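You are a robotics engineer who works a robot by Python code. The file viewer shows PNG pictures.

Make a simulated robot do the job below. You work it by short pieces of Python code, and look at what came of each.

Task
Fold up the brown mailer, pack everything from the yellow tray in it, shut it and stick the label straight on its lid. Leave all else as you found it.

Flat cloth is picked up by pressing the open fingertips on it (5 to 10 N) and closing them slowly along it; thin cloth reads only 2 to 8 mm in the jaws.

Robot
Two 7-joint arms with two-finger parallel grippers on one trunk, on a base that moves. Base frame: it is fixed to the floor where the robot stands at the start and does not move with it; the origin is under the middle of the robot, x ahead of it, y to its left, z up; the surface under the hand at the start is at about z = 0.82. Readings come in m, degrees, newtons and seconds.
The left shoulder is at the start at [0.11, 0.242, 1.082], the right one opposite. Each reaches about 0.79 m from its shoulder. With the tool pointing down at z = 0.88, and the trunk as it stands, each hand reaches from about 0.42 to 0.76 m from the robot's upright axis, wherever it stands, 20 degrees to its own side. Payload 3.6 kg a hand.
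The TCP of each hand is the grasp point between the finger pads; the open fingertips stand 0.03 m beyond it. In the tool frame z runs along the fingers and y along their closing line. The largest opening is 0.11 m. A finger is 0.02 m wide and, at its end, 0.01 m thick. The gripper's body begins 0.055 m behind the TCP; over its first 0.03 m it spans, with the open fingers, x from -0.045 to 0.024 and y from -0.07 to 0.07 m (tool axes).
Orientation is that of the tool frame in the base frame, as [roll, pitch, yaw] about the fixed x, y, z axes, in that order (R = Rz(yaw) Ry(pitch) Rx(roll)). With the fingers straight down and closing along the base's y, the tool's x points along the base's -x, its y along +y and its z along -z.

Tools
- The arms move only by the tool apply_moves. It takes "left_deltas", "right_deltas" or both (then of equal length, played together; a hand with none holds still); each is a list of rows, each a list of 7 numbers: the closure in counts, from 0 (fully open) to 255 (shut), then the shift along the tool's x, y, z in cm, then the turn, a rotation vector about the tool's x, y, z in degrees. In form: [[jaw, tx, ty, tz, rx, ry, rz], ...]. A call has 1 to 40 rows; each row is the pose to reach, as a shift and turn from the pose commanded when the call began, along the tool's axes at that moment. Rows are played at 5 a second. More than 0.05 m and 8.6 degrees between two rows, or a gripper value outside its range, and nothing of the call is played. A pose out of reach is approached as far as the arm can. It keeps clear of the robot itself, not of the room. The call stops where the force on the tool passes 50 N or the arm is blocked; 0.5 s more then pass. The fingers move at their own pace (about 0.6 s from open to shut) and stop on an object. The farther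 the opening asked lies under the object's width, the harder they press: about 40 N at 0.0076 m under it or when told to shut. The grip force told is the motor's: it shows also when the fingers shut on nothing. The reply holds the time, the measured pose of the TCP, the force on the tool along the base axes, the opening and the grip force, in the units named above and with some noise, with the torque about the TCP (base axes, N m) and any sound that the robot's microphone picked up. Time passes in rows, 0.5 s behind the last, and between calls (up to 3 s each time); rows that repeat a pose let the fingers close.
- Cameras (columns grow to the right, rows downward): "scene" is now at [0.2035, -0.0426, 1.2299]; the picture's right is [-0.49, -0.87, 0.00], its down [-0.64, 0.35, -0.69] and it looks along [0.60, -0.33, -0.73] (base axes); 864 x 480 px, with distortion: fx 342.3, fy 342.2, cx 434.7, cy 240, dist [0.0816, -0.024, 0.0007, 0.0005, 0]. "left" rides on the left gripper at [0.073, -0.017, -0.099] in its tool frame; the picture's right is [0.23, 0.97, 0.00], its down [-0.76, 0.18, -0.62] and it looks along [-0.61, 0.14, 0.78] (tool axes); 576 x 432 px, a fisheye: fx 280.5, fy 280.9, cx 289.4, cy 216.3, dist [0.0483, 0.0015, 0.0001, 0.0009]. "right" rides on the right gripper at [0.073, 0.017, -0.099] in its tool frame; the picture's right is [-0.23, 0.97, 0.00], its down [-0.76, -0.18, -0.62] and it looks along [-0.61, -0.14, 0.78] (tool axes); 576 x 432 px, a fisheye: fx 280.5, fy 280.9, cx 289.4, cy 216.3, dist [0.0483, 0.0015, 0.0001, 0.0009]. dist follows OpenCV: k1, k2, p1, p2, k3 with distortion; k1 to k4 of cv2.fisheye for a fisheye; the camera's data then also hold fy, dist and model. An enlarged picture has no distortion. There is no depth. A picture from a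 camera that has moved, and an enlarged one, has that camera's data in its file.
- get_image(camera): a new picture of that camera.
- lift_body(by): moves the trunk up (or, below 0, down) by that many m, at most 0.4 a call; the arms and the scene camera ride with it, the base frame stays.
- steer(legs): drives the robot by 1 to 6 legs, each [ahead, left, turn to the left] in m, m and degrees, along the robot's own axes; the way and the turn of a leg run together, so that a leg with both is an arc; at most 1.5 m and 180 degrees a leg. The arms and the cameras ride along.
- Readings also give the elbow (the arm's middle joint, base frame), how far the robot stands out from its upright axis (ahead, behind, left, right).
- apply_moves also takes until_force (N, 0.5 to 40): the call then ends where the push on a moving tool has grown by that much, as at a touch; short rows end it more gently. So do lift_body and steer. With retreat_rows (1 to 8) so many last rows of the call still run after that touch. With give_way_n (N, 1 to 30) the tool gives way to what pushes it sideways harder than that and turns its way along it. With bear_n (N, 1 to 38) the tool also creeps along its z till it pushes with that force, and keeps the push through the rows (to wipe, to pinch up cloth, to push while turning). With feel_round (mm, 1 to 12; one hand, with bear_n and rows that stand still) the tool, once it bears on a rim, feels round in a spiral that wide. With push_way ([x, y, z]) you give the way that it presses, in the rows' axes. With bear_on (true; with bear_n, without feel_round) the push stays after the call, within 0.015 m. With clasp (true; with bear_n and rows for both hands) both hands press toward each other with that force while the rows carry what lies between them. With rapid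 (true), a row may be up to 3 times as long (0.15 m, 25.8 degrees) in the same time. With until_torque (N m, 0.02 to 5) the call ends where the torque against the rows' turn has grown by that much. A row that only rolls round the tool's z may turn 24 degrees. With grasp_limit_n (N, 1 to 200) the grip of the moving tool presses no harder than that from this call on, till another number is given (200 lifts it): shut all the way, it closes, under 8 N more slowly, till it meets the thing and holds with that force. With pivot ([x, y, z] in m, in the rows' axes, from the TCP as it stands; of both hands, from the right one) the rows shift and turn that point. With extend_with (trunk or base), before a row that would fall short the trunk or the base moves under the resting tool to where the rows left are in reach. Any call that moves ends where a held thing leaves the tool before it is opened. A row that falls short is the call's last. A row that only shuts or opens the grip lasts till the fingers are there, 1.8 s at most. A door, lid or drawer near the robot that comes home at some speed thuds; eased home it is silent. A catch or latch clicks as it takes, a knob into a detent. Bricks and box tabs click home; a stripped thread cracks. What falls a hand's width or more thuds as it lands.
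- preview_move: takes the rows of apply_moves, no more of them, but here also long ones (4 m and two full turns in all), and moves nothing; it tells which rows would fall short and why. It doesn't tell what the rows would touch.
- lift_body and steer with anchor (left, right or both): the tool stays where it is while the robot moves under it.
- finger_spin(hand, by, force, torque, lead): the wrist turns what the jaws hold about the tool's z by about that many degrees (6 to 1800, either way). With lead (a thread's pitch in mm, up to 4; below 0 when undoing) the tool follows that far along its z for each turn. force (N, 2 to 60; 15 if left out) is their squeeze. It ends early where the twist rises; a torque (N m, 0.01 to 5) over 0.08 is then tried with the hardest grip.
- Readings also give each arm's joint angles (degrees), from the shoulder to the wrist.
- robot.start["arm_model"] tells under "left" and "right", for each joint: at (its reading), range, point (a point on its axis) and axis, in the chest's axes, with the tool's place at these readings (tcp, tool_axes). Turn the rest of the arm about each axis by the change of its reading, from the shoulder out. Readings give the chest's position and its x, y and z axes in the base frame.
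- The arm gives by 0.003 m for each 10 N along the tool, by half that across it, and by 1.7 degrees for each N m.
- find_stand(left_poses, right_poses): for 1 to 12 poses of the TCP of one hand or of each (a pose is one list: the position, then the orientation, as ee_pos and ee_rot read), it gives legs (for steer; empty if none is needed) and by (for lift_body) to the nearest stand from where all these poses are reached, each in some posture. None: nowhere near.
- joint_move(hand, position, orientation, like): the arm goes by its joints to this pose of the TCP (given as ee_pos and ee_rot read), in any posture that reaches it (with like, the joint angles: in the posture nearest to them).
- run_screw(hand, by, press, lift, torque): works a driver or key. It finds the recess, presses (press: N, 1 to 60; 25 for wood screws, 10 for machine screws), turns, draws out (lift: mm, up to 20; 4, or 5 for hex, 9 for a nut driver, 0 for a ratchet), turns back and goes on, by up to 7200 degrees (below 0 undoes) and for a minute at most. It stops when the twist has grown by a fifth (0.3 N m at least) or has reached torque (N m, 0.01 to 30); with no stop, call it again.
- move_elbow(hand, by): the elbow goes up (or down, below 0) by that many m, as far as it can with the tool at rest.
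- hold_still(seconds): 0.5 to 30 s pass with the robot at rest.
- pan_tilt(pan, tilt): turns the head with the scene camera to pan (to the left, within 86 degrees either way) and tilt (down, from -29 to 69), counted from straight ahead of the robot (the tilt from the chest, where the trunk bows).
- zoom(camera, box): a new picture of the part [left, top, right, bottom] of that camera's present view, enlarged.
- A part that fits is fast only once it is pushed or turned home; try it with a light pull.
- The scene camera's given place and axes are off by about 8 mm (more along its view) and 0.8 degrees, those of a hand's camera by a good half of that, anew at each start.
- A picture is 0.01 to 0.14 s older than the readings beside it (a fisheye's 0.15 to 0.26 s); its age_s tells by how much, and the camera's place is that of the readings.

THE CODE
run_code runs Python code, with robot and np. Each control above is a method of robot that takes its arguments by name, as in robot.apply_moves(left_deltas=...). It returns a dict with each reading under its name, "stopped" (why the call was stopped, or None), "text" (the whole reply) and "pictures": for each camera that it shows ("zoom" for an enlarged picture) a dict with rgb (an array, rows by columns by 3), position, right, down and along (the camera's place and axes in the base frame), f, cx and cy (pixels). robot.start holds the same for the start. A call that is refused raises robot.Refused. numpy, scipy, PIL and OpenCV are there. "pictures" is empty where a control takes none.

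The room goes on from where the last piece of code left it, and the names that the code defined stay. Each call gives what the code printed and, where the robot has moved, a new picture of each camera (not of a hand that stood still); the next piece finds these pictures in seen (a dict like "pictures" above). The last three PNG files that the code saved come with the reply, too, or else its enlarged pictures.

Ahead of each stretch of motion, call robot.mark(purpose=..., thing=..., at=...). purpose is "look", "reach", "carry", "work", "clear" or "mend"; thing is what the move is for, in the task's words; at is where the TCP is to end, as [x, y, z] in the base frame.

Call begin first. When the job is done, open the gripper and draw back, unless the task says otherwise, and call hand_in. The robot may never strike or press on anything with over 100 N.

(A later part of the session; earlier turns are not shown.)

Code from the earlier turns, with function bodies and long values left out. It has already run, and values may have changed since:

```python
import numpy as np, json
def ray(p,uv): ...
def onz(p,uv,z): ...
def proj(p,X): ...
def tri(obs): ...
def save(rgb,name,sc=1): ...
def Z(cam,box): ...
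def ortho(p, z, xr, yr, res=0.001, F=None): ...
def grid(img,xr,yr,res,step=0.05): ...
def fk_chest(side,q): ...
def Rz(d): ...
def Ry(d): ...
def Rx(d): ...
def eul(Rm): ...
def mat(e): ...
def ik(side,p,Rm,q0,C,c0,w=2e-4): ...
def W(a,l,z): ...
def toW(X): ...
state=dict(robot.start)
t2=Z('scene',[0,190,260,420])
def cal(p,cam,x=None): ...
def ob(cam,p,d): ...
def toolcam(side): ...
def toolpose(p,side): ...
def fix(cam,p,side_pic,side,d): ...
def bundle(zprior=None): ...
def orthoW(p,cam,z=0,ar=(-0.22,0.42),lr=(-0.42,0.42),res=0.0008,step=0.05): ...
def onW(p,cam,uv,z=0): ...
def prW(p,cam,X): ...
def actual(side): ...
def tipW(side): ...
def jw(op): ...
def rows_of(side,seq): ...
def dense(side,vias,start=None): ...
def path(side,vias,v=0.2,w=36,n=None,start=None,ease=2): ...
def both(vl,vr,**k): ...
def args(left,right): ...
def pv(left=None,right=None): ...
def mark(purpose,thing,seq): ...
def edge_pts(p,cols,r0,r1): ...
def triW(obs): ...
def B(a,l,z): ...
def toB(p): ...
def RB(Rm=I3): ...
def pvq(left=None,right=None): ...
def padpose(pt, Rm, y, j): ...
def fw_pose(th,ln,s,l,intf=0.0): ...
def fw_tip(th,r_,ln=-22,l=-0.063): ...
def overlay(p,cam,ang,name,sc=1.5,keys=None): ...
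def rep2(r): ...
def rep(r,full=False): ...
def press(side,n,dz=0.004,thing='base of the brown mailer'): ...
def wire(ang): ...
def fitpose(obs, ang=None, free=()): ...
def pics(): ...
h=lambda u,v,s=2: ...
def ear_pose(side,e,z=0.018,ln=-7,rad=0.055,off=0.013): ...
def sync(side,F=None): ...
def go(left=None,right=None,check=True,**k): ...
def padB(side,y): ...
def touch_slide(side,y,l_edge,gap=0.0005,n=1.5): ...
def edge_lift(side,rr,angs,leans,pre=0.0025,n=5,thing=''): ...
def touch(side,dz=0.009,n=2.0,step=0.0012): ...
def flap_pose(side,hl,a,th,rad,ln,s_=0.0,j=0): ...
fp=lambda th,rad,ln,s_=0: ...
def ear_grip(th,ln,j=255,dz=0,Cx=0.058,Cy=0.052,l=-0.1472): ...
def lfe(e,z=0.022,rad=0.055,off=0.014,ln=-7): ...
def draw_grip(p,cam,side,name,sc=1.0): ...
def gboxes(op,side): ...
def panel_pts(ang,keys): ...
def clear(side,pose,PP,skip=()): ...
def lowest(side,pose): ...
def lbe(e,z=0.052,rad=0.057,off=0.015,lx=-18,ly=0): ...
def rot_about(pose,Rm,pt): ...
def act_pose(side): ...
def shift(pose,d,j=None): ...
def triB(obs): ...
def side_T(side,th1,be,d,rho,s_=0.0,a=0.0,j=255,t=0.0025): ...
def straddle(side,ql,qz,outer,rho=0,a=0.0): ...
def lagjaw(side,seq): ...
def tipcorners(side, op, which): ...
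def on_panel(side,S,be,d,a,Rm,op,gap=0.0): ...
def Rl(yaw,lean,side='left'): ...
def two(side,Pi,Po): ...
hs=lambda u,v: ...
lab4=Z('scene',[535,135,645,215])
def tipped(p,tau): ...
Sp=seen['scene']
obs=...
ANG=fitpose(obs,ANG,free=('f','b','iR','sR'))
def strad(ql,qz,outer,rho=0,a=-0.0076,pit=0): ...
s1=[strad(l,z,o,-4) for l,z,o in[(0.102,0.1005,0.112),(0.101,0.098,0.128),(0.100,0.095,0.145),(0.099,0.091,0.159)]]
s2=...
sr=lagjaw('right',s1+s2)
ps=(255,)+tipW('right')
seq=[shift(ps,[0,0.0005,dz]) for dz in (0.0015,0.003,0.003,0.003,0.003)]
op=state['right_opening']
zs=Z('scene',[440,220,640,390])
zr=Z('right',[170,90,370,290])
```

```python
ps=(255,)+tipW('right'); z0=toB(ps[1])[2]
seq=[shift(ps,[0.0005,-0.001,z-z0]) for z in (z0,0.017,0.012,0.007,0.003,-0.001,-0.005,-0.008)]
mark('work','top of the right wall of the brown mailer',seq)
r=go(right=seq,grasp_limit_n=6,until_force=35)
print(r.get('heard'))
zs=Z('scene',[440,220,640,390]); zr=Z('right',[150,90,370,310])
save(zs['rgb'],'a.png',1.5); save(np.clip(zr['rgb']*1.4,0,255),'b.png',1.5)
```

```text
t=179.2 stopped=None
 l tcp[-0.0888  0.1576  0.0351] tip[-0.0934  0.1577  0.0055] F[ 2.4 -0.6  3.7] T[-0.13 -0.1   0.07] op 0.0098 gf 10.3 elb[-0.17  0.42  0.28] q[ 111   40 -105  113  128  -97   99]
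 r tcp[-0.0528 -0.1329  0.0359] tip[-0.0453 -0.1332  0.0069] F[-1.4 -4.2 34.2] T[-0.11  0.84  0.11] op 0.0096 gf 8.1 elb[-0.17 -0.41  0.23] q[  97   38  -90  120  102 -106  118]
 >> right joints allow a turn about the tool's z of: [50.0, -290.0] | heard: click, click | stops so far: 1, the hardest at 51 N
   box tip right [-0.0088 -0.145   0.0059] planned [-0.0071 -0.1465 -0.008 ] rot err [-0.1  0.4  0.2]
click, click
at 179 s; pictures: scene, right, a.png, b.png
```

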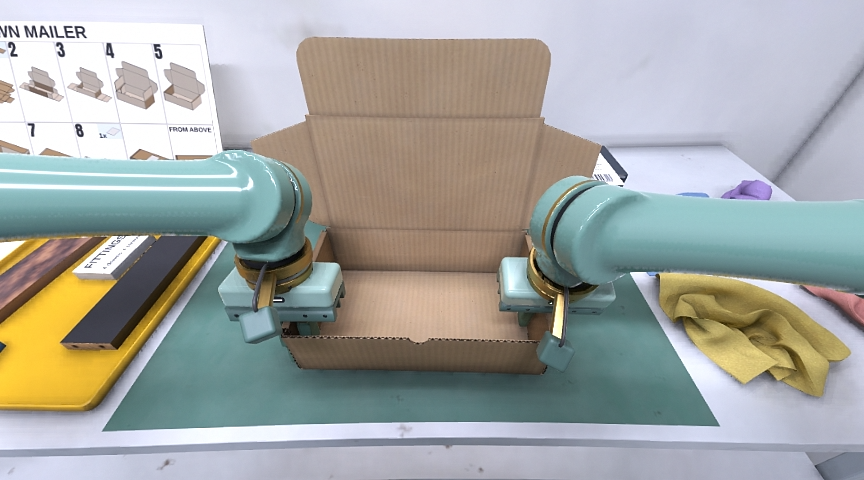

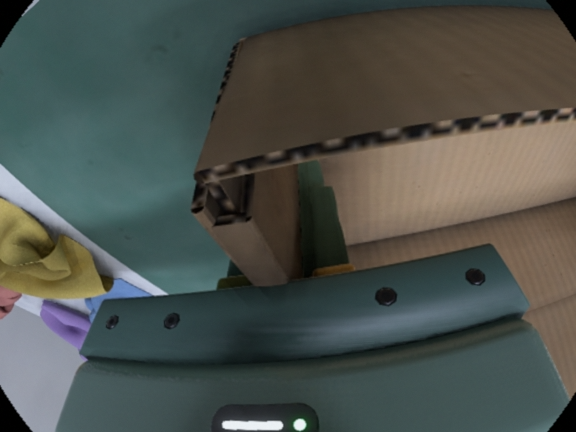

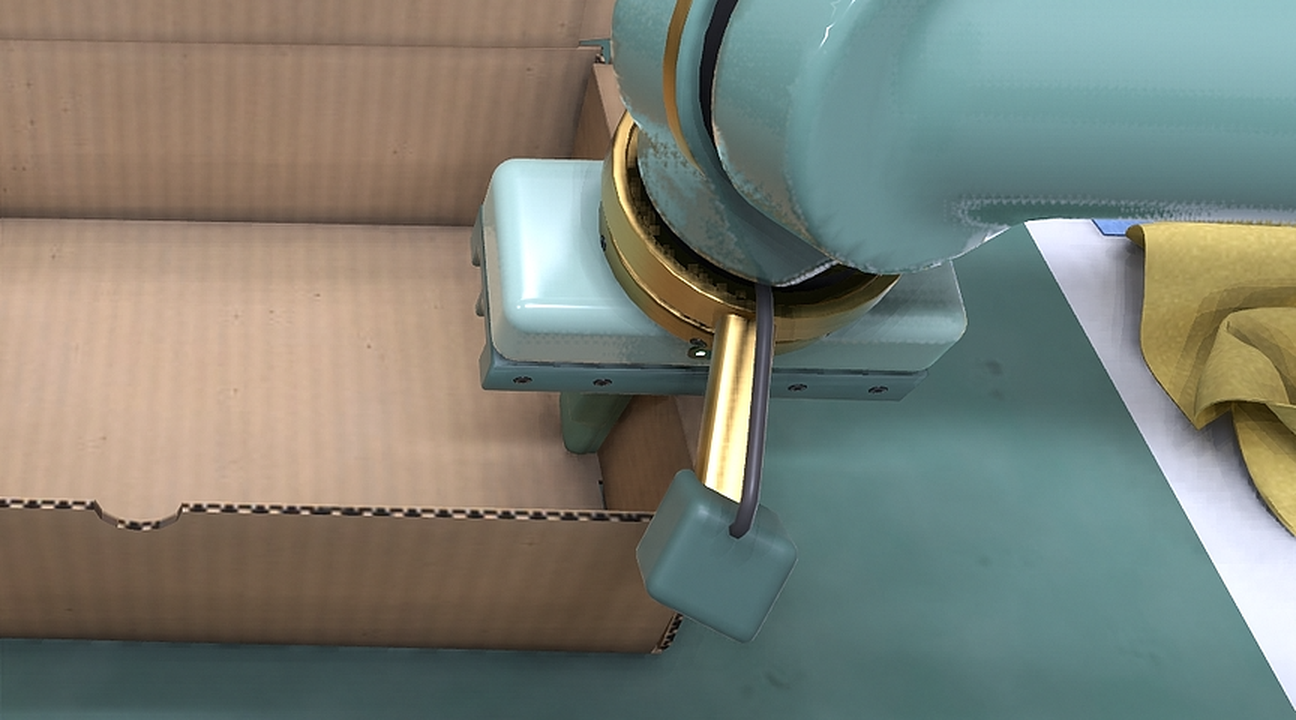

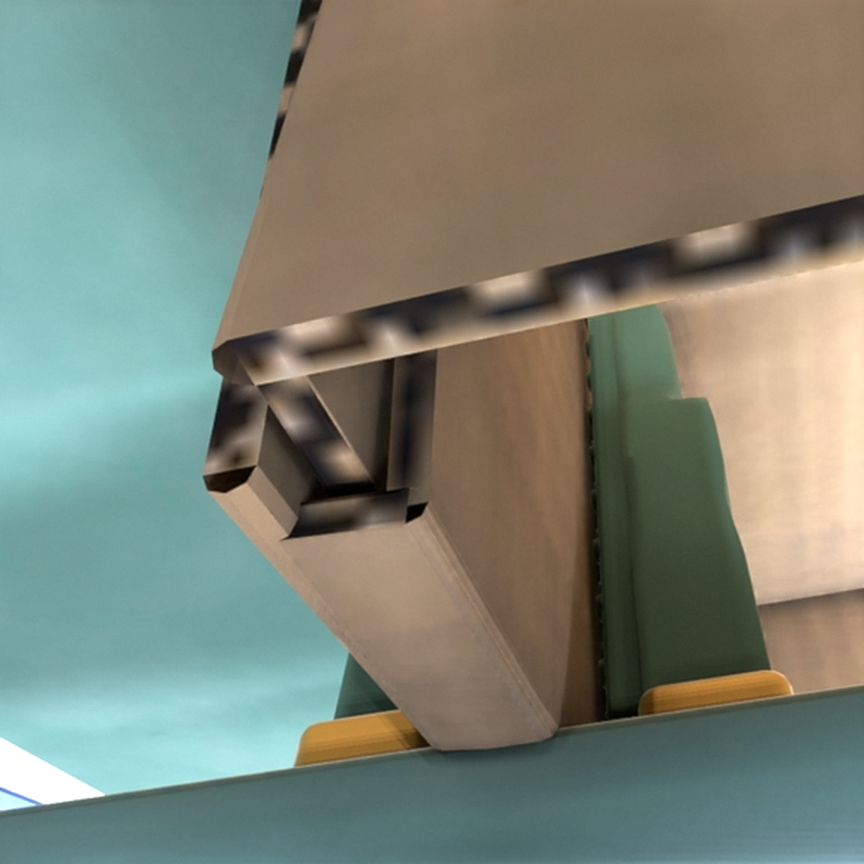

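```python
robot.mark(purpose='look',thing='everything in the yellow tray',at=[float(x) for x in state['left_ee_pos']])
r=rep(robot.pan_tilt(pan=30,tilt=43))
T1=robot.get_image(camera='scene')['pictures']['scene']
save(T1['rgb'],'a.png',1.5); save(t2['rgb'],'b.png',1.5)
```

```text
t=180.6 stopped=None
 l tcp[-0.0889  0.1575  0.0351] tip[-0.0935  0.1576  0.0055] F[ 3.  -1.2  2.5] T[-0.13 -0.23  0.12] op 0.0098 gf 11.3 elb[-0.17  0.42  0.28] q[ 111   40 -105  113  128  -97   99]
 r tcp[-0.0529 -0.1328  0.0358] tip[-0.0454 -0.1331  0.0068] F[-1.5 -4.  32.9] T[-0.09  0.87  0.11] op 0.0095 gf 7.5 elb[-0.17 -0.41  0.23] q[  97   38  -90  120  102 -106  118]
 >> stops so far: 1, the hardest at 51 N
at 181 s; pictures: scene, a.png, b.png
```

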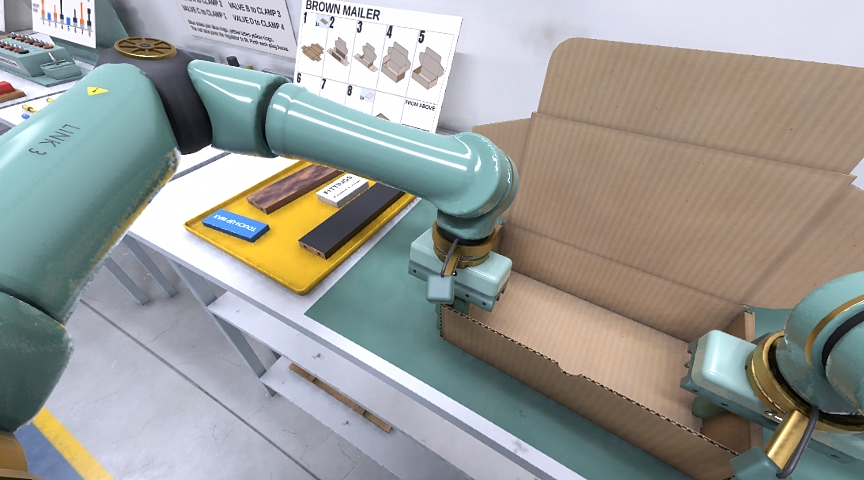

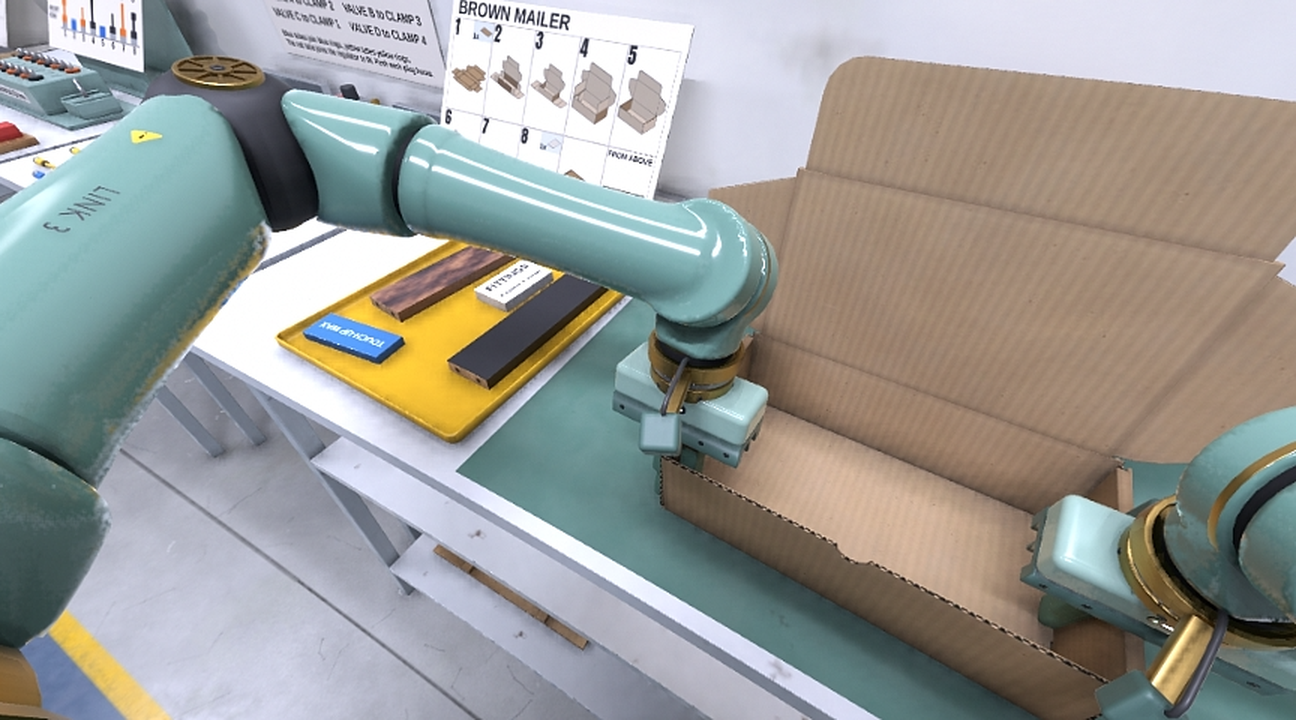

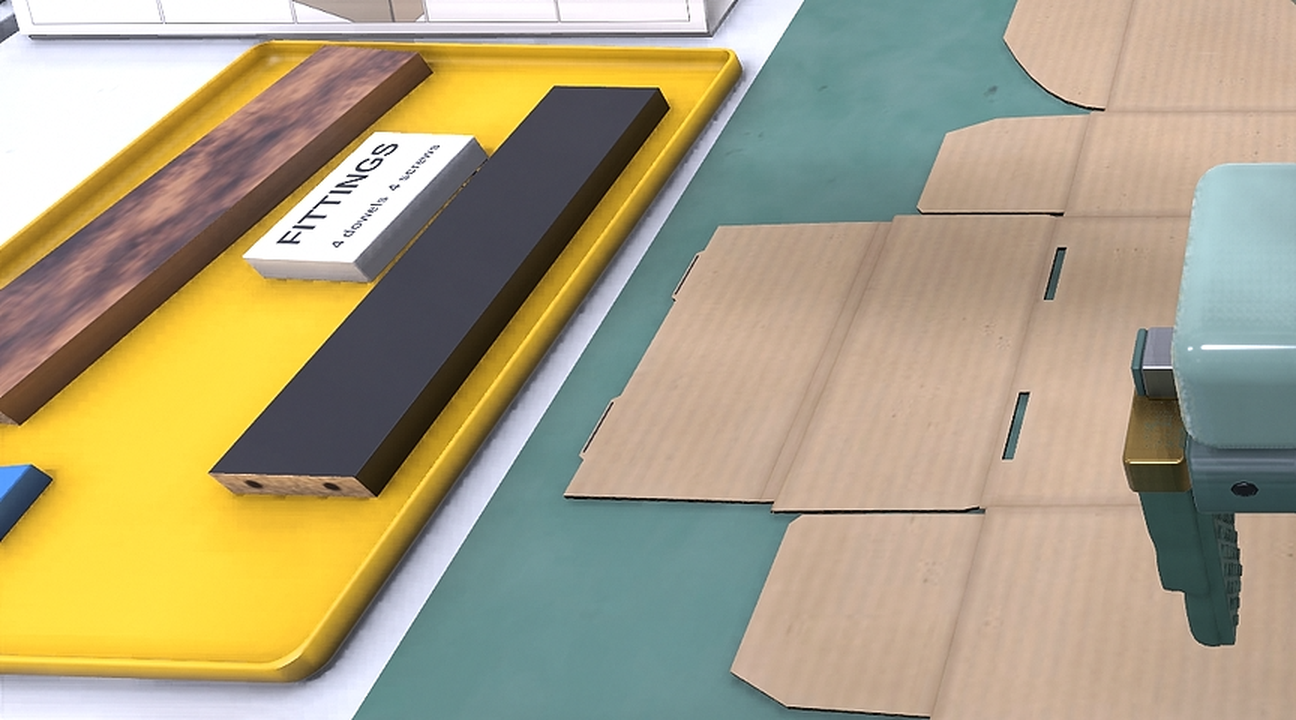

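```python
ta=Z('scene',[175,170,335,275]); tb=Z('scene',[275,150,425,280])
save(ta['rgb'],'a.png',1.5); save(tb['rgb'],'b.png',1.5)
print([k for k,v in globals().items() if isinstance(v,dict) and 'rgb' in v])
```

```text
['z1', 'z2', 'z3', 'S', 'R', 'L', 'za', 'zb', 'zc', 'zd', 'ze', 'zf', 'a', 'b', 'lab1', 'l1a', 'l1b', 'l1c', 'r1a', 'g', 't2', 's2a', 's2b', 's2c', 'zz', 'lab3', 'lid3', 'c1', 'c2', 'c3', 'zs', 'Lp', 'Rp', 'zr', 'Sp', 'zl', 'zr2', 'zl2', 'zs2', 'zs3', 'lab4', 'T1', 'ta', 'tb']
at 181 s; pictures: a.png, b.png
```

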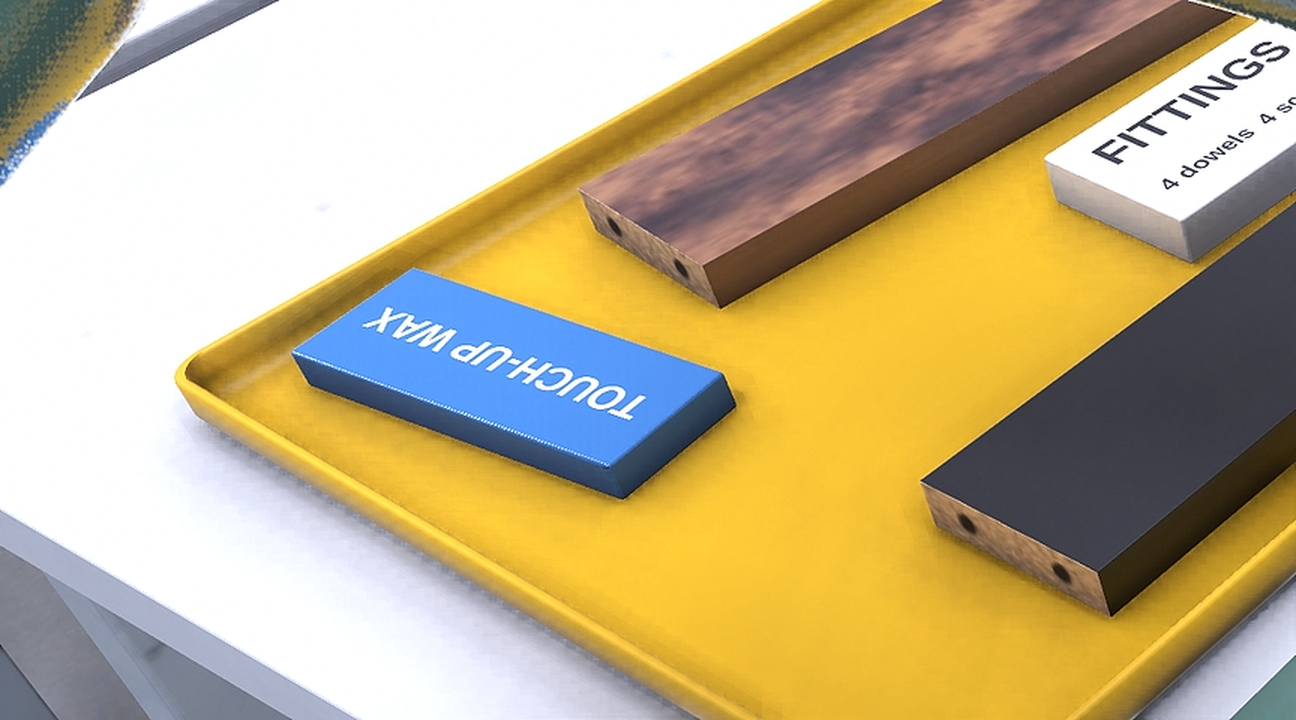

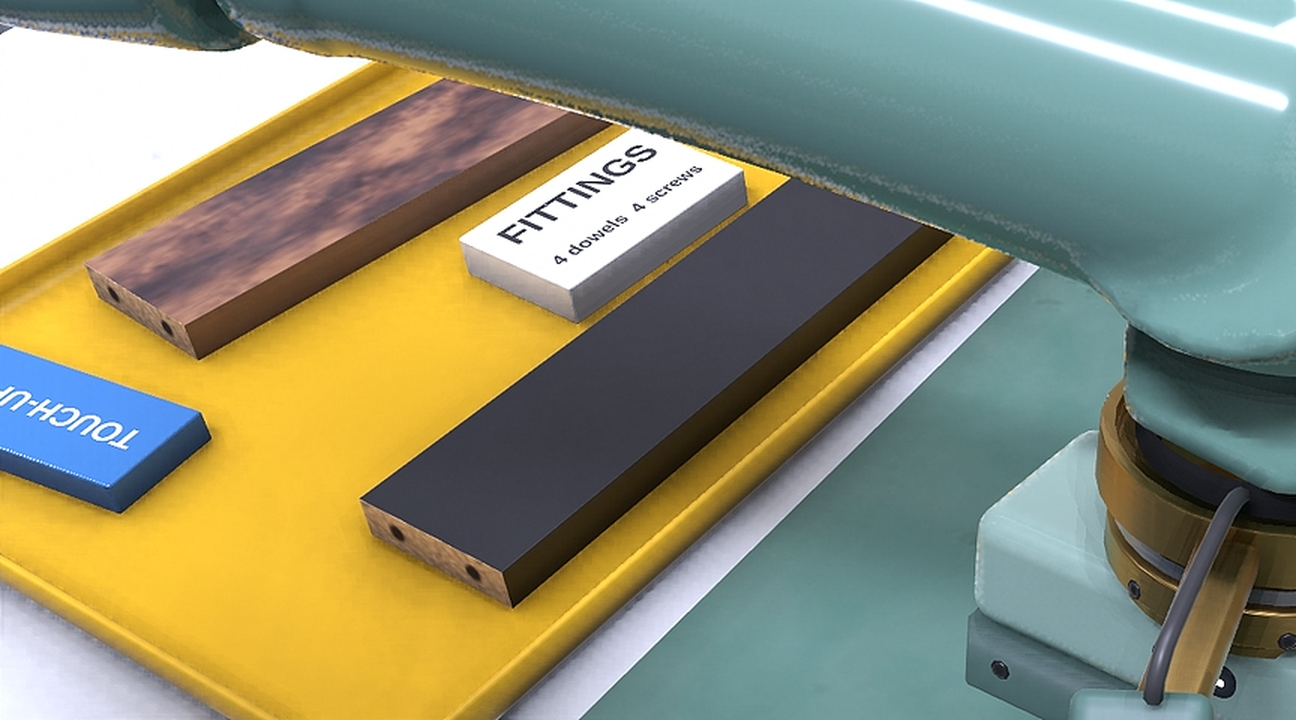

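```python
def edge_h(p,top,bot,z0=-0.001,cam='scene'):
    b=np.array(onW(p,cam,bot,z0)).reshape(-1)
    zs_=np.linspace(0,0.05,501); d=[np.linalg.norm(np.array(onW(p,cam,top,z)).reshape(-1)[:2]-b[:2]) for z in zs_]
    i=int(np.argmin(d)); return b,zs_[i],d[i]
print('dark',edge_h(ta,hs(1099,573),hs(1112,616)),edge_h(ta,hs(921,483),hs(936,528)),edge_h(t2,hs(357,476),hs(377,497)),edge_h(t2,hs(659,88),hs(670,108)))
print('brown',edge_h(ta,hs(704,265),hs(721,308)),edge_h(ta,hs(579,190),hs(597,232)),edge_h(t2,hs(417,52),hs(433,71)))
print('white',edge_h(tb,hs(569,289),hs(577,322)),edge_h(tb,hs(460,237),hs(470,272)),edge_h(tb,hs(742,168),hs(747,202)))
print('blue',edge_h(ta,hs(610,467),hs(623,499)),edge_h(ta,hs(293,353),hs(309,385)),edge_h(ta,hs(723,374),hs(737,404)))
def top(p,uvs,z): return np.array(onW(p,'scene',[hs(*u) for u in uvs],z))
print('dark',top(ta,[(1099,573),(921,483)],0.017),top(t2,[(357,476),(210,472),(554,86),(659,88)],0.017))
print('brown',top(ta,[(704,265),(579,190)],0.017),top(t2,[(325,46),(417,52)],0.017))
print('white',top(tb,[(569,289),(460,237),(742,168)],0.014),top(t2,[(354,263),(243,257),(375,132),(475,137)],0.014))
print('blue',top(ta,[(610,467),(293,353),(414,268),(723,374)],0.012))
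print('tray',top(ta,[(176,378)],0.012),top(t2,[(268,41),(737,50),(300,665)],0.012), 'poster',top(t2,[(20,38),(712,36)],-0.004))
```

```text
dark (array([-0.0764,  0.3964, -0.001 ]), np.float64(0.0135), np.float64(7.019752283757814e-05)) (array([-0.0753,  0.4561, -0.001 ]), np.float64(0.014100000000000001), np.float64(0.00033986414967551856)) (array([-0.0767,  0.3975, -0.001 ]), np.float64(0.013800000000000002), np.float64(0.0008274987620757643)) (array([ 0.1712,  0.3899, -0.001 ]), np.float64(0.0137), np.float64(8.532629948048592e-05))
brown (array([-0.0409,  0.5742, -0.001 ]), np.float64(0.013900000000000001), np.float64(0.00021655100597217536)) (array([-0.0344,  0.6339, -0.001 ]), np.float64(0.0137), np.float64(0.00020908712930607713)) (array([ 0.2068,  0.5482, -0.001 ]), np.float64(0.0137), np.float64(0.0009216476737439989))
white (array([ 0.0402,  0.4752, -0.001 ]), np.float64(0.0134), np.float64(3.810541727395928e-05)) (array([ 0.0437,  0.5296, -0.001 ]), np.float64(0.014400000000000001), np.float64(3.477688385530582e-05)) (array([ 0.1301,  0.47  , -0.001 ]), np.float64(0.0142), np.float64(0.00013258641730340095))
blue (array([-0.107 ,  0.5331, -0.001 ]), np.float64(0.0097), np.float64(0.0005210254180884075)) (array([-0.1186,  0.6435, -0.001 ]), np.float64(0.0098), np.float64(0.0005321786596766224)) (array([-0.0671,  0.5376, -0.001 ]), np.float64(0.0095), np.float64(0.00027380651464224313))
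dark [[-0.0786  0.3933  0.017 ]
 [-0.0769  0.4529  0.017 ]] [[-0.078   0.3938  0.017 ]
 [-0.0759  0.454   0.017 ]
 [ 0.1694  0.4468  0.017 ]
 [ 0.1672  0.3866  0.017 ]]
brown [[-0.043   0.5699  0.017 ]
 [-0.0366  0.6289  0.017 ]] [[0.2081 0.6023 0.017 ]
 [0.2018 0.5442 0.017 ]]
white [[0.0396 0.4746 0.014 ]
 [0.0441 0.5301 0.014 ]
 [0.1304 0.4701 0.014 ]] [[0.0388 0.4745 0.014 ]
 [0.0431 0.5308 0.014 ]
 [0.1342 0.5265 0.014 ]
 [0.1297 0.4697 0.014 ]]
blue [[-0.1079  0.53    0.012 ]
 [-0.1193  0.64    0.012 ]
 [-0.0799  0.6449  0.012 ]
 [-0.069   0.5346  0.012 ]]
tray [[-0.1408  0.6571  0.012 ]] [[ 0.2201  0.648   0.012 ]
 [ 0.2088  0.3618  0.012 ]
 [-0.1502  0.3691  0.012 ]] poster [[ 0.2464  0.8334 -0.004 ]
 [ 0.2448  0.3983 -0.004 ]]
at 181 s; pictures: none, as the robot has not moved
```

```python
def pv1(side,poses):
    t=pvq(**{side:poses}); return t[:330]
up=(jw(0.02),B(-0.05,0.15,0.12),RB(Ry(8)))
def tryp(nm,p,side='left',pre=None):
    hv=(p[0],np.array(p[1])+[0,0,0.09],p[2])
    print(nm,pv1(side,(pre or [up])+[hv,p]))
tryp('dark',(jw(0.074),np.array([0.025,0.4236,0.002]),Rz(-1.5)))
for pt in(0,-10,-18):
    tryp('brown%d'%pt,(jw(0.074),np.array([0.056,0.594,0.003]),Rz(-6)@Ry(pt)))
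    tryp('white%d'%pt,(jw(0.07),np.array([0.080,0.5,0.003]),Rz(-3.4)@Ry(pt)))
tryp('blue',(jw(0.056),np.array([-0.093,0.5905,0.001]),Rz(-84)))
tryp('place',(jw(0.06),B(0.008,0.023,0.004),RB(Rz(-90))))
tryp('place lean',(jw(0.06),B(0.008,0.03,0.019),RB(Rz(-90)@Ry(-12))))
print(toW(np.array(state['chest position'])))
```

```text
dark every row is in reach
brown0 every row is in reach
white0 every row is in reach
brown-10 every row is in reach
white-10 every row is in reach
brown-18 every row is in reach
white-18 every row is in reach
blue every row is in reach
place every row is in reach
place lean every row is in reach
[-0.4485 -0.0011  0.2669]
at 181 s; pictures: scene
```

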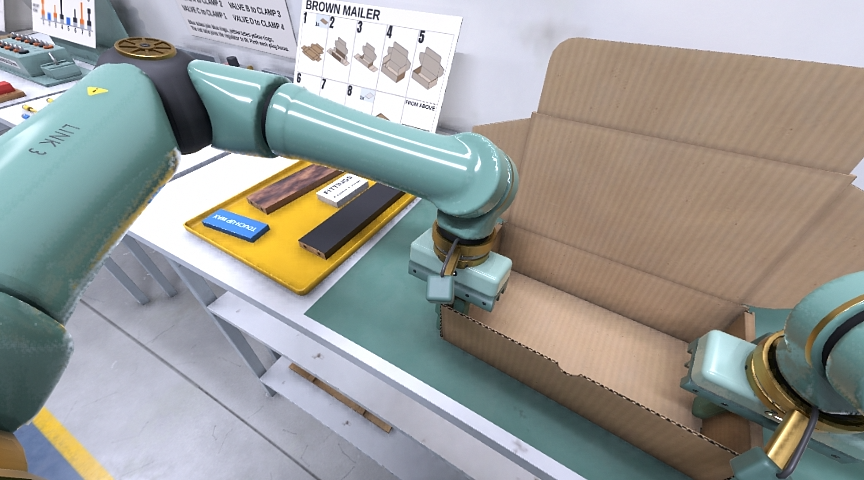

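```python
def lidH(b=None):
    b=np.radians(ANG['b'] if b is None else b); return np.array([0.083+0.084*np.cos(b),0,0.084*np.sin(b)])
def dust_pose(side,phi,e,x=0.055,y=0.108,j=255,lam=0,b=None,dn=0):
    sg=1 if side=='left' else -1; Rl_=Ry(-phi); Rf=Rl_@Rz(sg*e)
    pt=lidH(b)+Rl_@np.array([0,sg*0.139,y])+Rf@np.array([dn,sg*x,0])
    return (j,B(*pt),RB(Rf@Rz(-sg*90)@Ry(-lam)))
for side in('left','right'):
    sg=1 if side=='left' else -1
    pre=[(200,B(-0.03,sg*0.16,0.14),RB(Ry(0))),(200,B(0.02,sg*0.22,0.24),RB(Rz(-sg*60)))]
    ps_=[dust_pose(side,-4,0,y=0.15),dust_pose(side,-4,0),dust_pose(side,-4,45),dust_pose(side,0,92),dust_pose(side,20,95),dust_pose(side,30,93),dust_pose(side,38,92)]
    print(side,pvq(**{side:pre+ps_}))
    print([np.round(toB(p[1]),3) for p in ps_])
```

```text
left every row is in reach
[array([0.099, 0.194, 0.233]), array([0.096, 0.194, 0.192]), array([0.057, 0.178, 0.194]), array([0.033, 0.137, 0.192]), array([-0.   ,  0.134,  0.167]), array([-0.013,  0.136,  0.15 ]), array([-0.022,  0.137,  0.135])]
right every row is in reach
[array([ 0.099, -0.194,  0.233]), array([ 0.096, -0.194,  0.192]), array([ 0.057, -0.178,  0.194]), array([ 0.033, -0.137,  0.192]), array([-0.   , -0.134,  0.167]), array([-0.013, -0.136,  0.15 ]), array([-0.022, -0.137,  0.135])]
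at 181 s; pictures: scene
```

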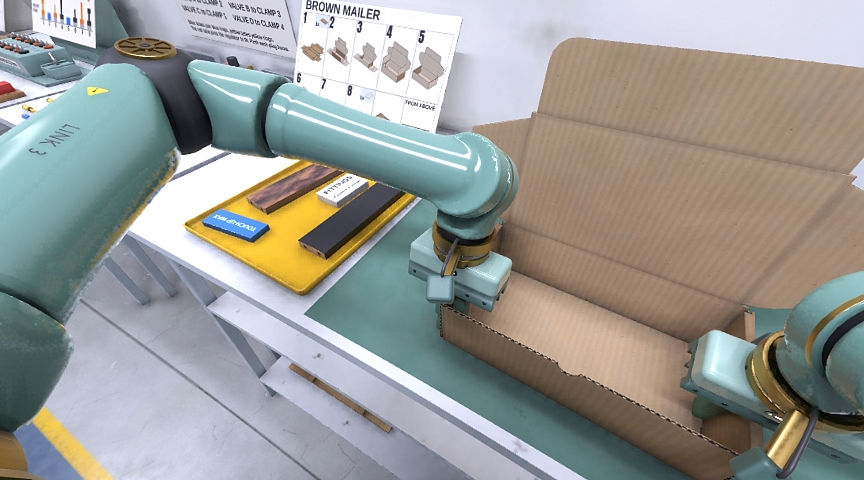

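```python
jo=jw(0.022)
Ls=(jo,)+tipW('left'); Rs=(jo,)+tipW('right'); Ra=act_pose('right'); La=act_pose('left')
vl=[shift((jo,La[1],La[2]),[0.004,0,0.04]),(jo,B(-0.058,0.148,0.098),RB(Ry(8))),(jw(0.05),np.array([-0.05,0.25,0.135]),Ry(4)@Rz(-2)),(jw(0.074),np.array([0.012,0.395,0.11]),Rz(-1.5)),(jw(0.074),np.array([0.025,0.4236,0.055]),Rz(-1.5))]
vr=[shift((jo,Ra[1],Ra[2]),[0,0,0.04]),(jo,B(-0.010,-0.147,0.098),RB(Ry(-12))),(jw(0.026),B(0.0,-0.19,0.165),RB(Rz(30)@Ry(-6))),(jw(0.03),B(0.03,-0.225,0.22),RB(Rz(70)))]
n=max(len(path('left',vl,start=Ls,v=0.2)),len(path('right',vr,start=Rs,v=0.2)))
sl=[Ls]*2+path('left',vl,start=Ls,n=n); sr=[Rs]*2+path('right',vr,start=Rs,n=n)
sl=[((jo if toB(p[1])[2]<0.11 and i<8 else jw(0.074)),p[1],p[2]) for i,p in enumerate(sl)]
sr=[((jo if toB(p[1])[2]<0.11 else jw(0.03)),p[1],p[2]) for p in sr]
for a_,b_ in zip(sl,sr): print(round(a_[0]),toB(a_[1]),round(b_[0]),toB(b_[1]))
mark('reach','dark board in the yellow tray',sl)
r=go(sl+[sl[-1]],sr+[sr[-1]],grasp_limit_n=30)
zl=Z('left',[140,20,440,320]); save(zl['rgb'],'a.png',1.5)
```

```text
204 [-0.0691  0.1441  0.0026] 204 [-0.0071 -0.1465 -0.008 ]
204 [-0.0691  0.1441  0.0026] 204 [-0.0071 -0.1465 -0.008 ]
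204 [-0.0686  0.1438  0.0108] 204 [-0.0075 -0.1459  0.0016]
204 [-0.0665  0.1435  0.0351] 204 [-0.0084 -0.145   0.0304]
204 [-0.0631  0.1443  0.0676] 204 [-0.0095 -0.1454  0.0688]
204 [-0.0575  0.1484  0.0994] 204 [-0.0099 -0.1476  0.1023]
83 [-0.0485  0.1726  0.1186] 185 [-0.0088 -0.1543  0.1194]
83 [-0.0403  0.2026  0.1289] 185 [-0.0065 -0.1655  0.1354]
83 [-0.0314  0.2337  0.1339] 185 [-0.0036 -0.1781  0.15  ]
83 [-0.0206  0.2646  0.1332] 185 [-0.0005 -0.1886  0.163 ]
83 [-0.0093  0.2953  0.1305] 185 [ 0.0028 -0.1962  0.1746]
83 [0.0023 0.3257 0.1261] 185 [ 0.0069 -0.2032  0.1856]
83 [0.014  0.3556 0.1196] 185 [ 0.0118 -0.2097  0.1958]
83 [0.0254 0.3846 0.1093] 185 [ 0.0173 -0.2155  0.205 ]
83 [0.0329 0.4033 0.0844] 185 [ 0.0234 -0.2207  0.2131]
83 [0.0364 0.4119 0.0617] 185 [ 0.0283 -0.224   0.2184]
83 [0.0374 0.4143 0.054 ] 185 [ 0.03  -0.225  0.22 ]
t=185.7 stopped=None
 l tcp[0.025  0.4252 0.0847] tip[0.025  0.4253 0.0547] F[ 0.6  1.  -0.5] T[ 0.02  0.01 -0.03] op 0.0743 gf 0.0 elb[-0.25  0.5   0.28] q[ 113   62  -98   83  128 -108   54]
 r tcp[-0.0113 -0.2158  0.2513] tip[-0.0111 -0.2158  0.2213] F[0.1 0.3 0.4] T[0.01 0.01 0.02] op 0.0307 gf 0.1 elb[-0.19 -0.43  0.35] q[ 125   40  -85   93  158 -136   39]
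 >> left joints allow a turn about the tool's z of: [250.0, -130.0] | right joints allow a turn about the tool's z of: [170.0, -220.0] | stops so far: 1, the hardest at 51 N
   box tip left [0.0373 0.416  0.0537] planned [0.0374 0.4143 0.054 ] rot err [ 0.1 -0.   0. ]
   box tip right [ 0.0289 -0.226   0.2203] planned [ 0.03  -0.225  0.22 ] rot err [ 0.1 -0.4  0.1]
at 186 s; pictures: scene, right, left, a.png
```

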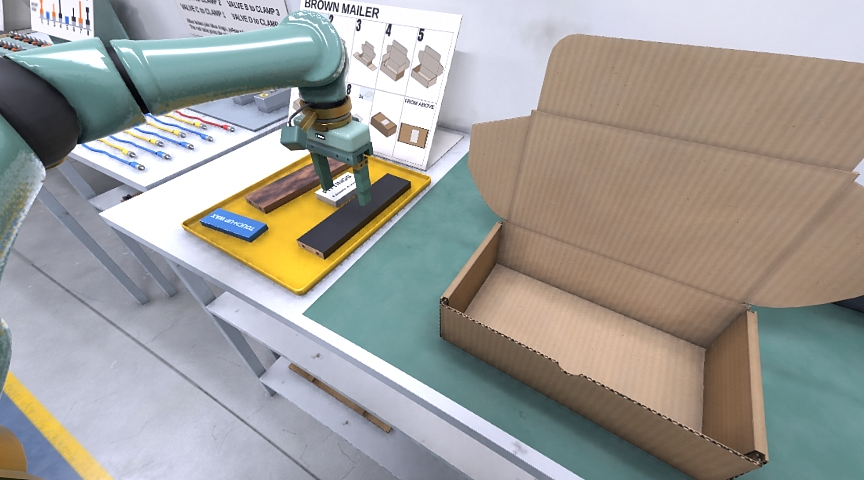

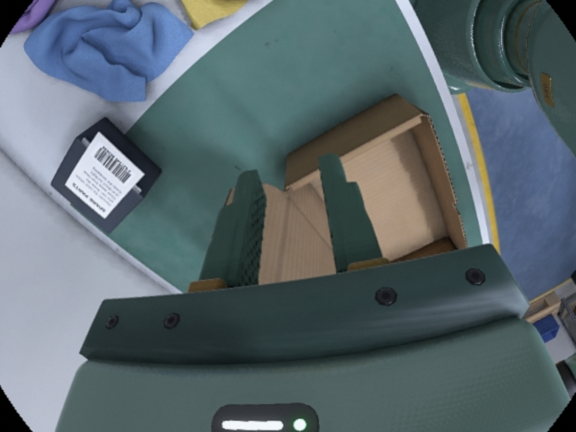

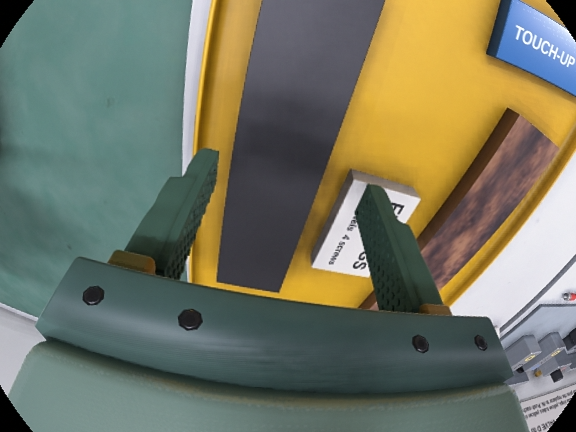

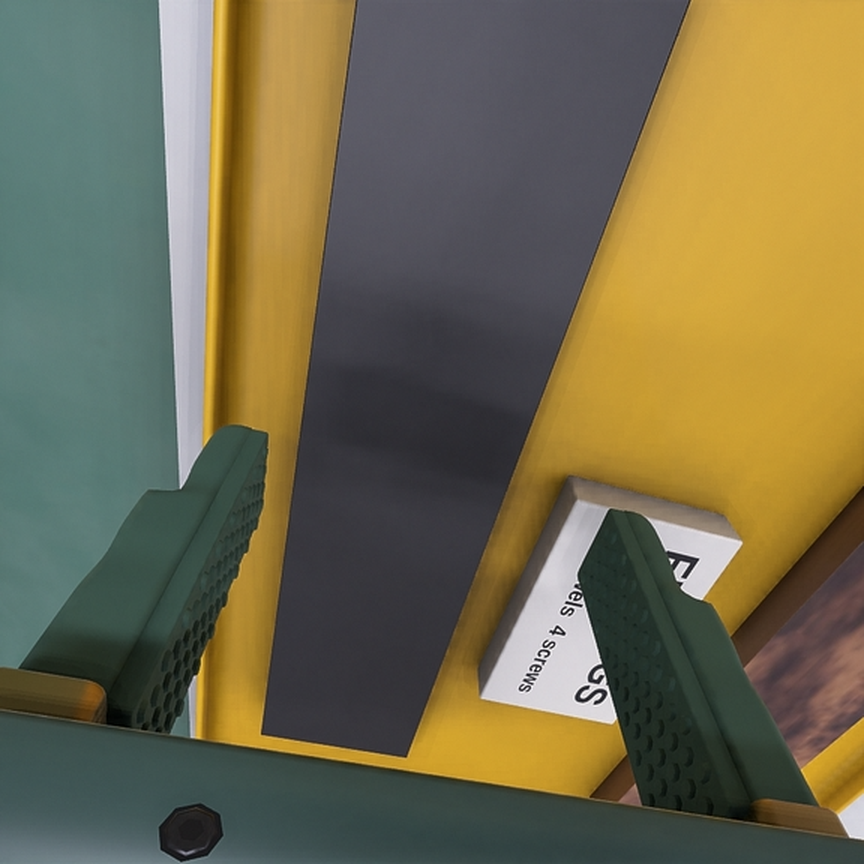

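```python
Lp=seen['left']; Sp=seen['scene']
zl2=Z('left',[440,0,576,180]); lab5=Z('right',[45,110,170,235]); tc=Z('scene',[290,140,440,230])
print('dark far',triW([(zl,'left',hs(262,736)),(t2,'scene',hs(659,88))]),triW([(zl,'left',hs(407,757)),(t2,'scene',hs(554,86))]))
print('white',triW([(zl,'left',hs(576,499)),(tb,'scene',hs(569,289))]),triW([(zl,'left',hs(741,543)),(tb,'scene',hs(460,237))]),triW([(zl,'left',hs(481,699)),(tb,'scene',hs(742,168))]))
print('dark edges',onW(zl,'left',[hs(357,2),hs(312,350),hs(262,736),hs(690,2),hs(563,350),hs(407,757)],0.013))
save(zl2['rgb'],'a.png',1.5); save(lab5['rgb'],'b.png',1.5); save(tc['rgb'],'c.png',1.5)
```

```text
dark far (array([0.1654, 0.3854, 0.0177]), array([0.0006, 0.0006])) (array([0.1666, 0.4446, 0.0181]), array([0.0009, 0.0009]))
white (array([0.0339, 0.4683, 0.0197]), array([0.0002, 0.0002])) (array([0.0366, 0.5206, 0.0217]), array([0.0001, 0.0001])) (array([0.1241, 0.4646, 0.0187]), array([0.0005, 0.0005]))
dark edges [[-0.0571  0.392   0.013 ]
 [ 0.01    0.3899  0.013 ]
 [ 0.1708  0.3847  0.013 ]
 [-0.0704  0.4538  0.013 ]
 [-0.0035  0.4524  0.013 ]
 [ 0.1719  0.4455  0.013 ]]
at 186 s; pictures: a.png, b.png, c.png
```

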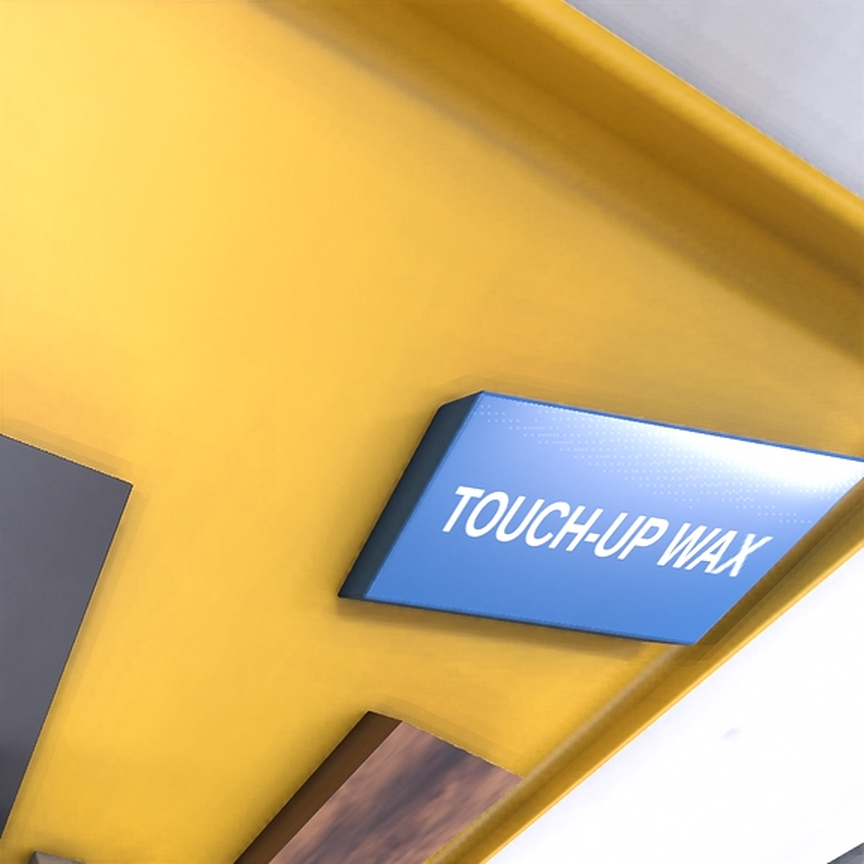

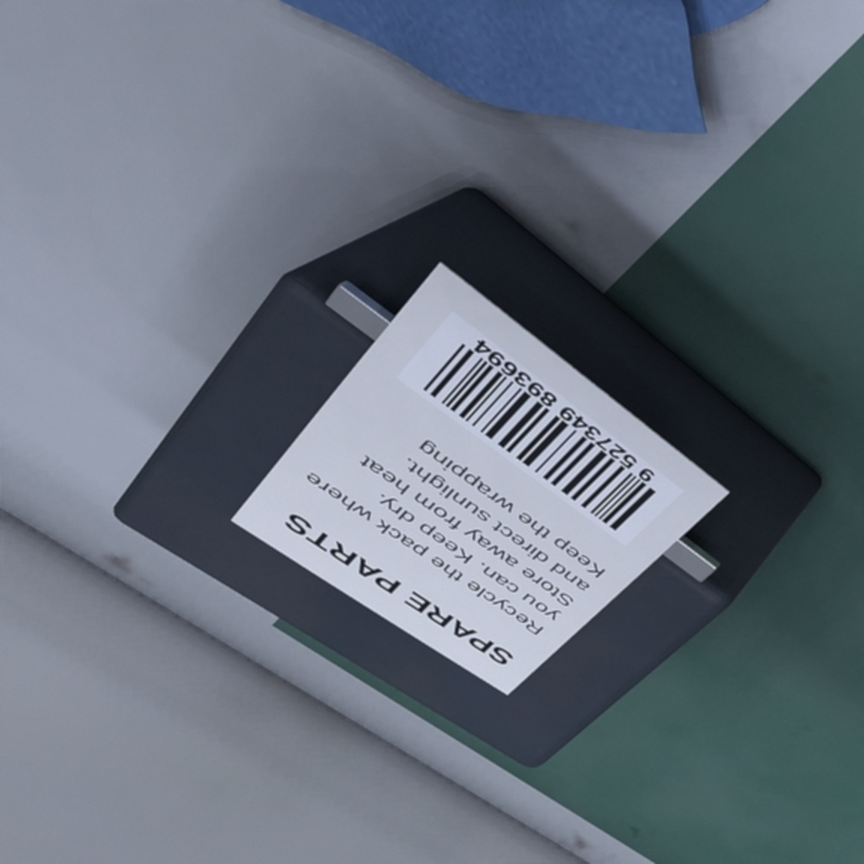

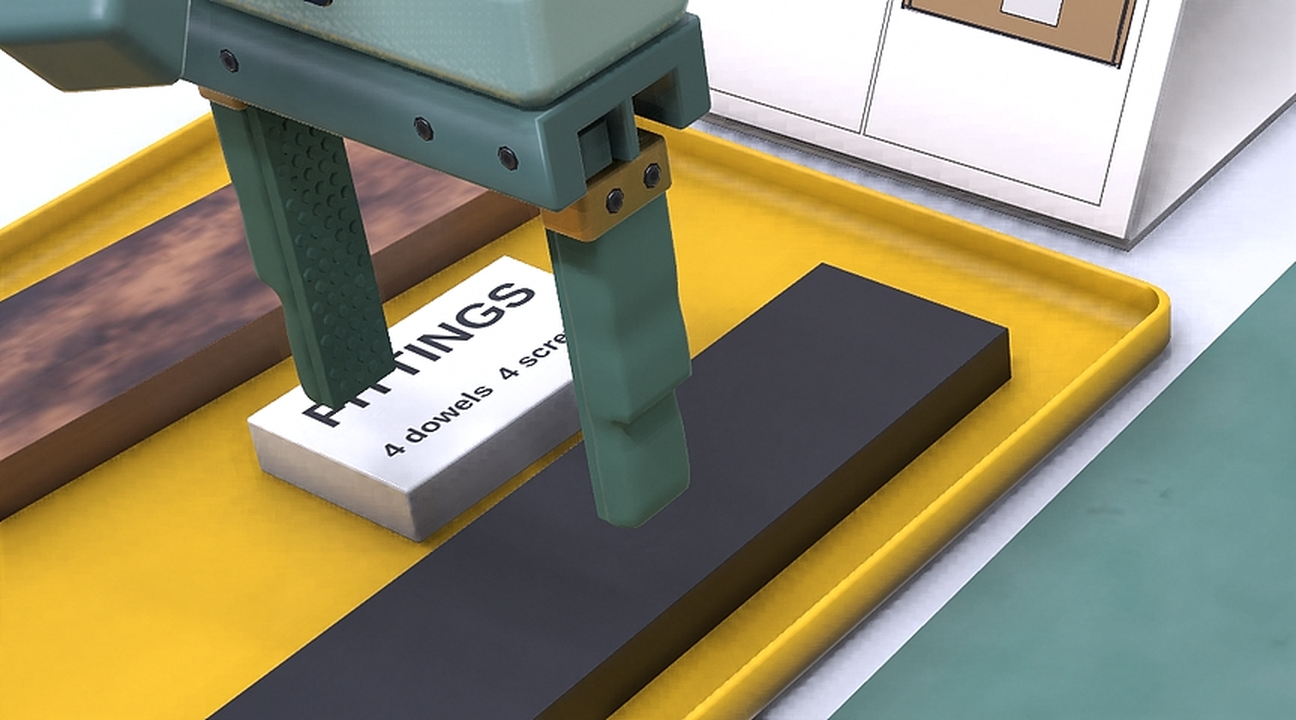

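```python
zt=0.017
D=np.array(onW(zl,'left',[hs(357,2),hs(312,350),hs(262,736),hs(690,2),hs(563,350),hs(407,757)],zt)); print(D)
print('dark near corner',onW(zl2,'left',hs(132,485),zt),triW([(zl2,'left',hs(132,485)),(ta,'scene',hs(921,483))]))
print('blue',triW([(zl2,'left',hs(482,392)),(ta,'scene',hs(610,467))]),triW([(zl2,'left',hs(364,599)),(ta,'scene',hs(723,374))]),triW([(zl2,'left',hs(694,644)),(ta,'scene',hs(414,268))]))
print('blue bottom',triW([(zl2,'left',hs(338,596)),(ta,'scene',hs(737,404))]))
print('brown',triW([(zl2,'left',hs(402,721)),(ta,'scene',hs(704,265))]),triW([(zl2,'left',hs(522,777)),(ta,'scene',hs(579,190))]),triW([(zl2,'left',hs(369,711)),(ta,'scene',hs(721,308))]))
print('white',onW(zl,'left',[hs(576,499),hs(741,543),hs(481,699)],zt))
print('label',[triW([(lab5,'right',hs(*u)),(lab4,'scene',hs(*v))]) for u,v in[((441,262),(959,447)),((730,492),(567,458)),((232,520),(734,152))]])
zb=Z('scene',[425,200,785,480]); zr=Z('right',[270,80,480,290]); save(zb['rgb'],'a.png',1.5); save(zr['rgb'],'b.png',1.5)
```

```text
[[-0.0569  0.3924  0.017 ]
 [ 0.0086  0.3904  0.017 ]
 [ 0.1654  0.3853  0.017 ]
 [-0.0698  0.4527  0.017 ]
 [-0.0046  0.4513  0.017 ]
 [ 0.1665  0.4446  0.017 ]]
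dark near corner [[-0.0774  0.4527  0.017 ]] (array([-0.0772,  0.4525,  0.0175]), array([0.0001, 0.0001]))
blue (array([-0.1094,  0.5269,  0.0148]), array([0.0002, 0.0002])) (array([-0.0704,  0.532 ,  0.0141]), array([0., 0.])) (array([-0.0822,  0.6393,  0.0156]), array([0.0001, 0.0001]))
blue bottom (array([-0.0707,  0.5308,  0.0046]), array([0., 0.]))
brown (array([-0.0448,  0.5666,  0.0194]), array([0.0001, 0.0001])) (array([-0.0382,  0.6256,  0.0189]), array([0.0002, 0.0002])) (array([-0.0448,  0.5672,  0.0045]), array([0., 0.]))
white [[0.0351 0.4695 0.017 ]
 [0.0391 0.5242 0.017 ]
 [0.1252 0.4651 0.017 ]]
label [(array([ 0.183 , -0.3286,  0.0724]), array([0.0005, 0.0005])), (array([ 0.1799, -0.2525,  0.0725]), array([0.0002, 0.0002])), (array([ 0.2968, -0.3248,  0.0733]), array([0.0001, 0.0001]))]
at 186 s; pictures: a.png, b.png
```

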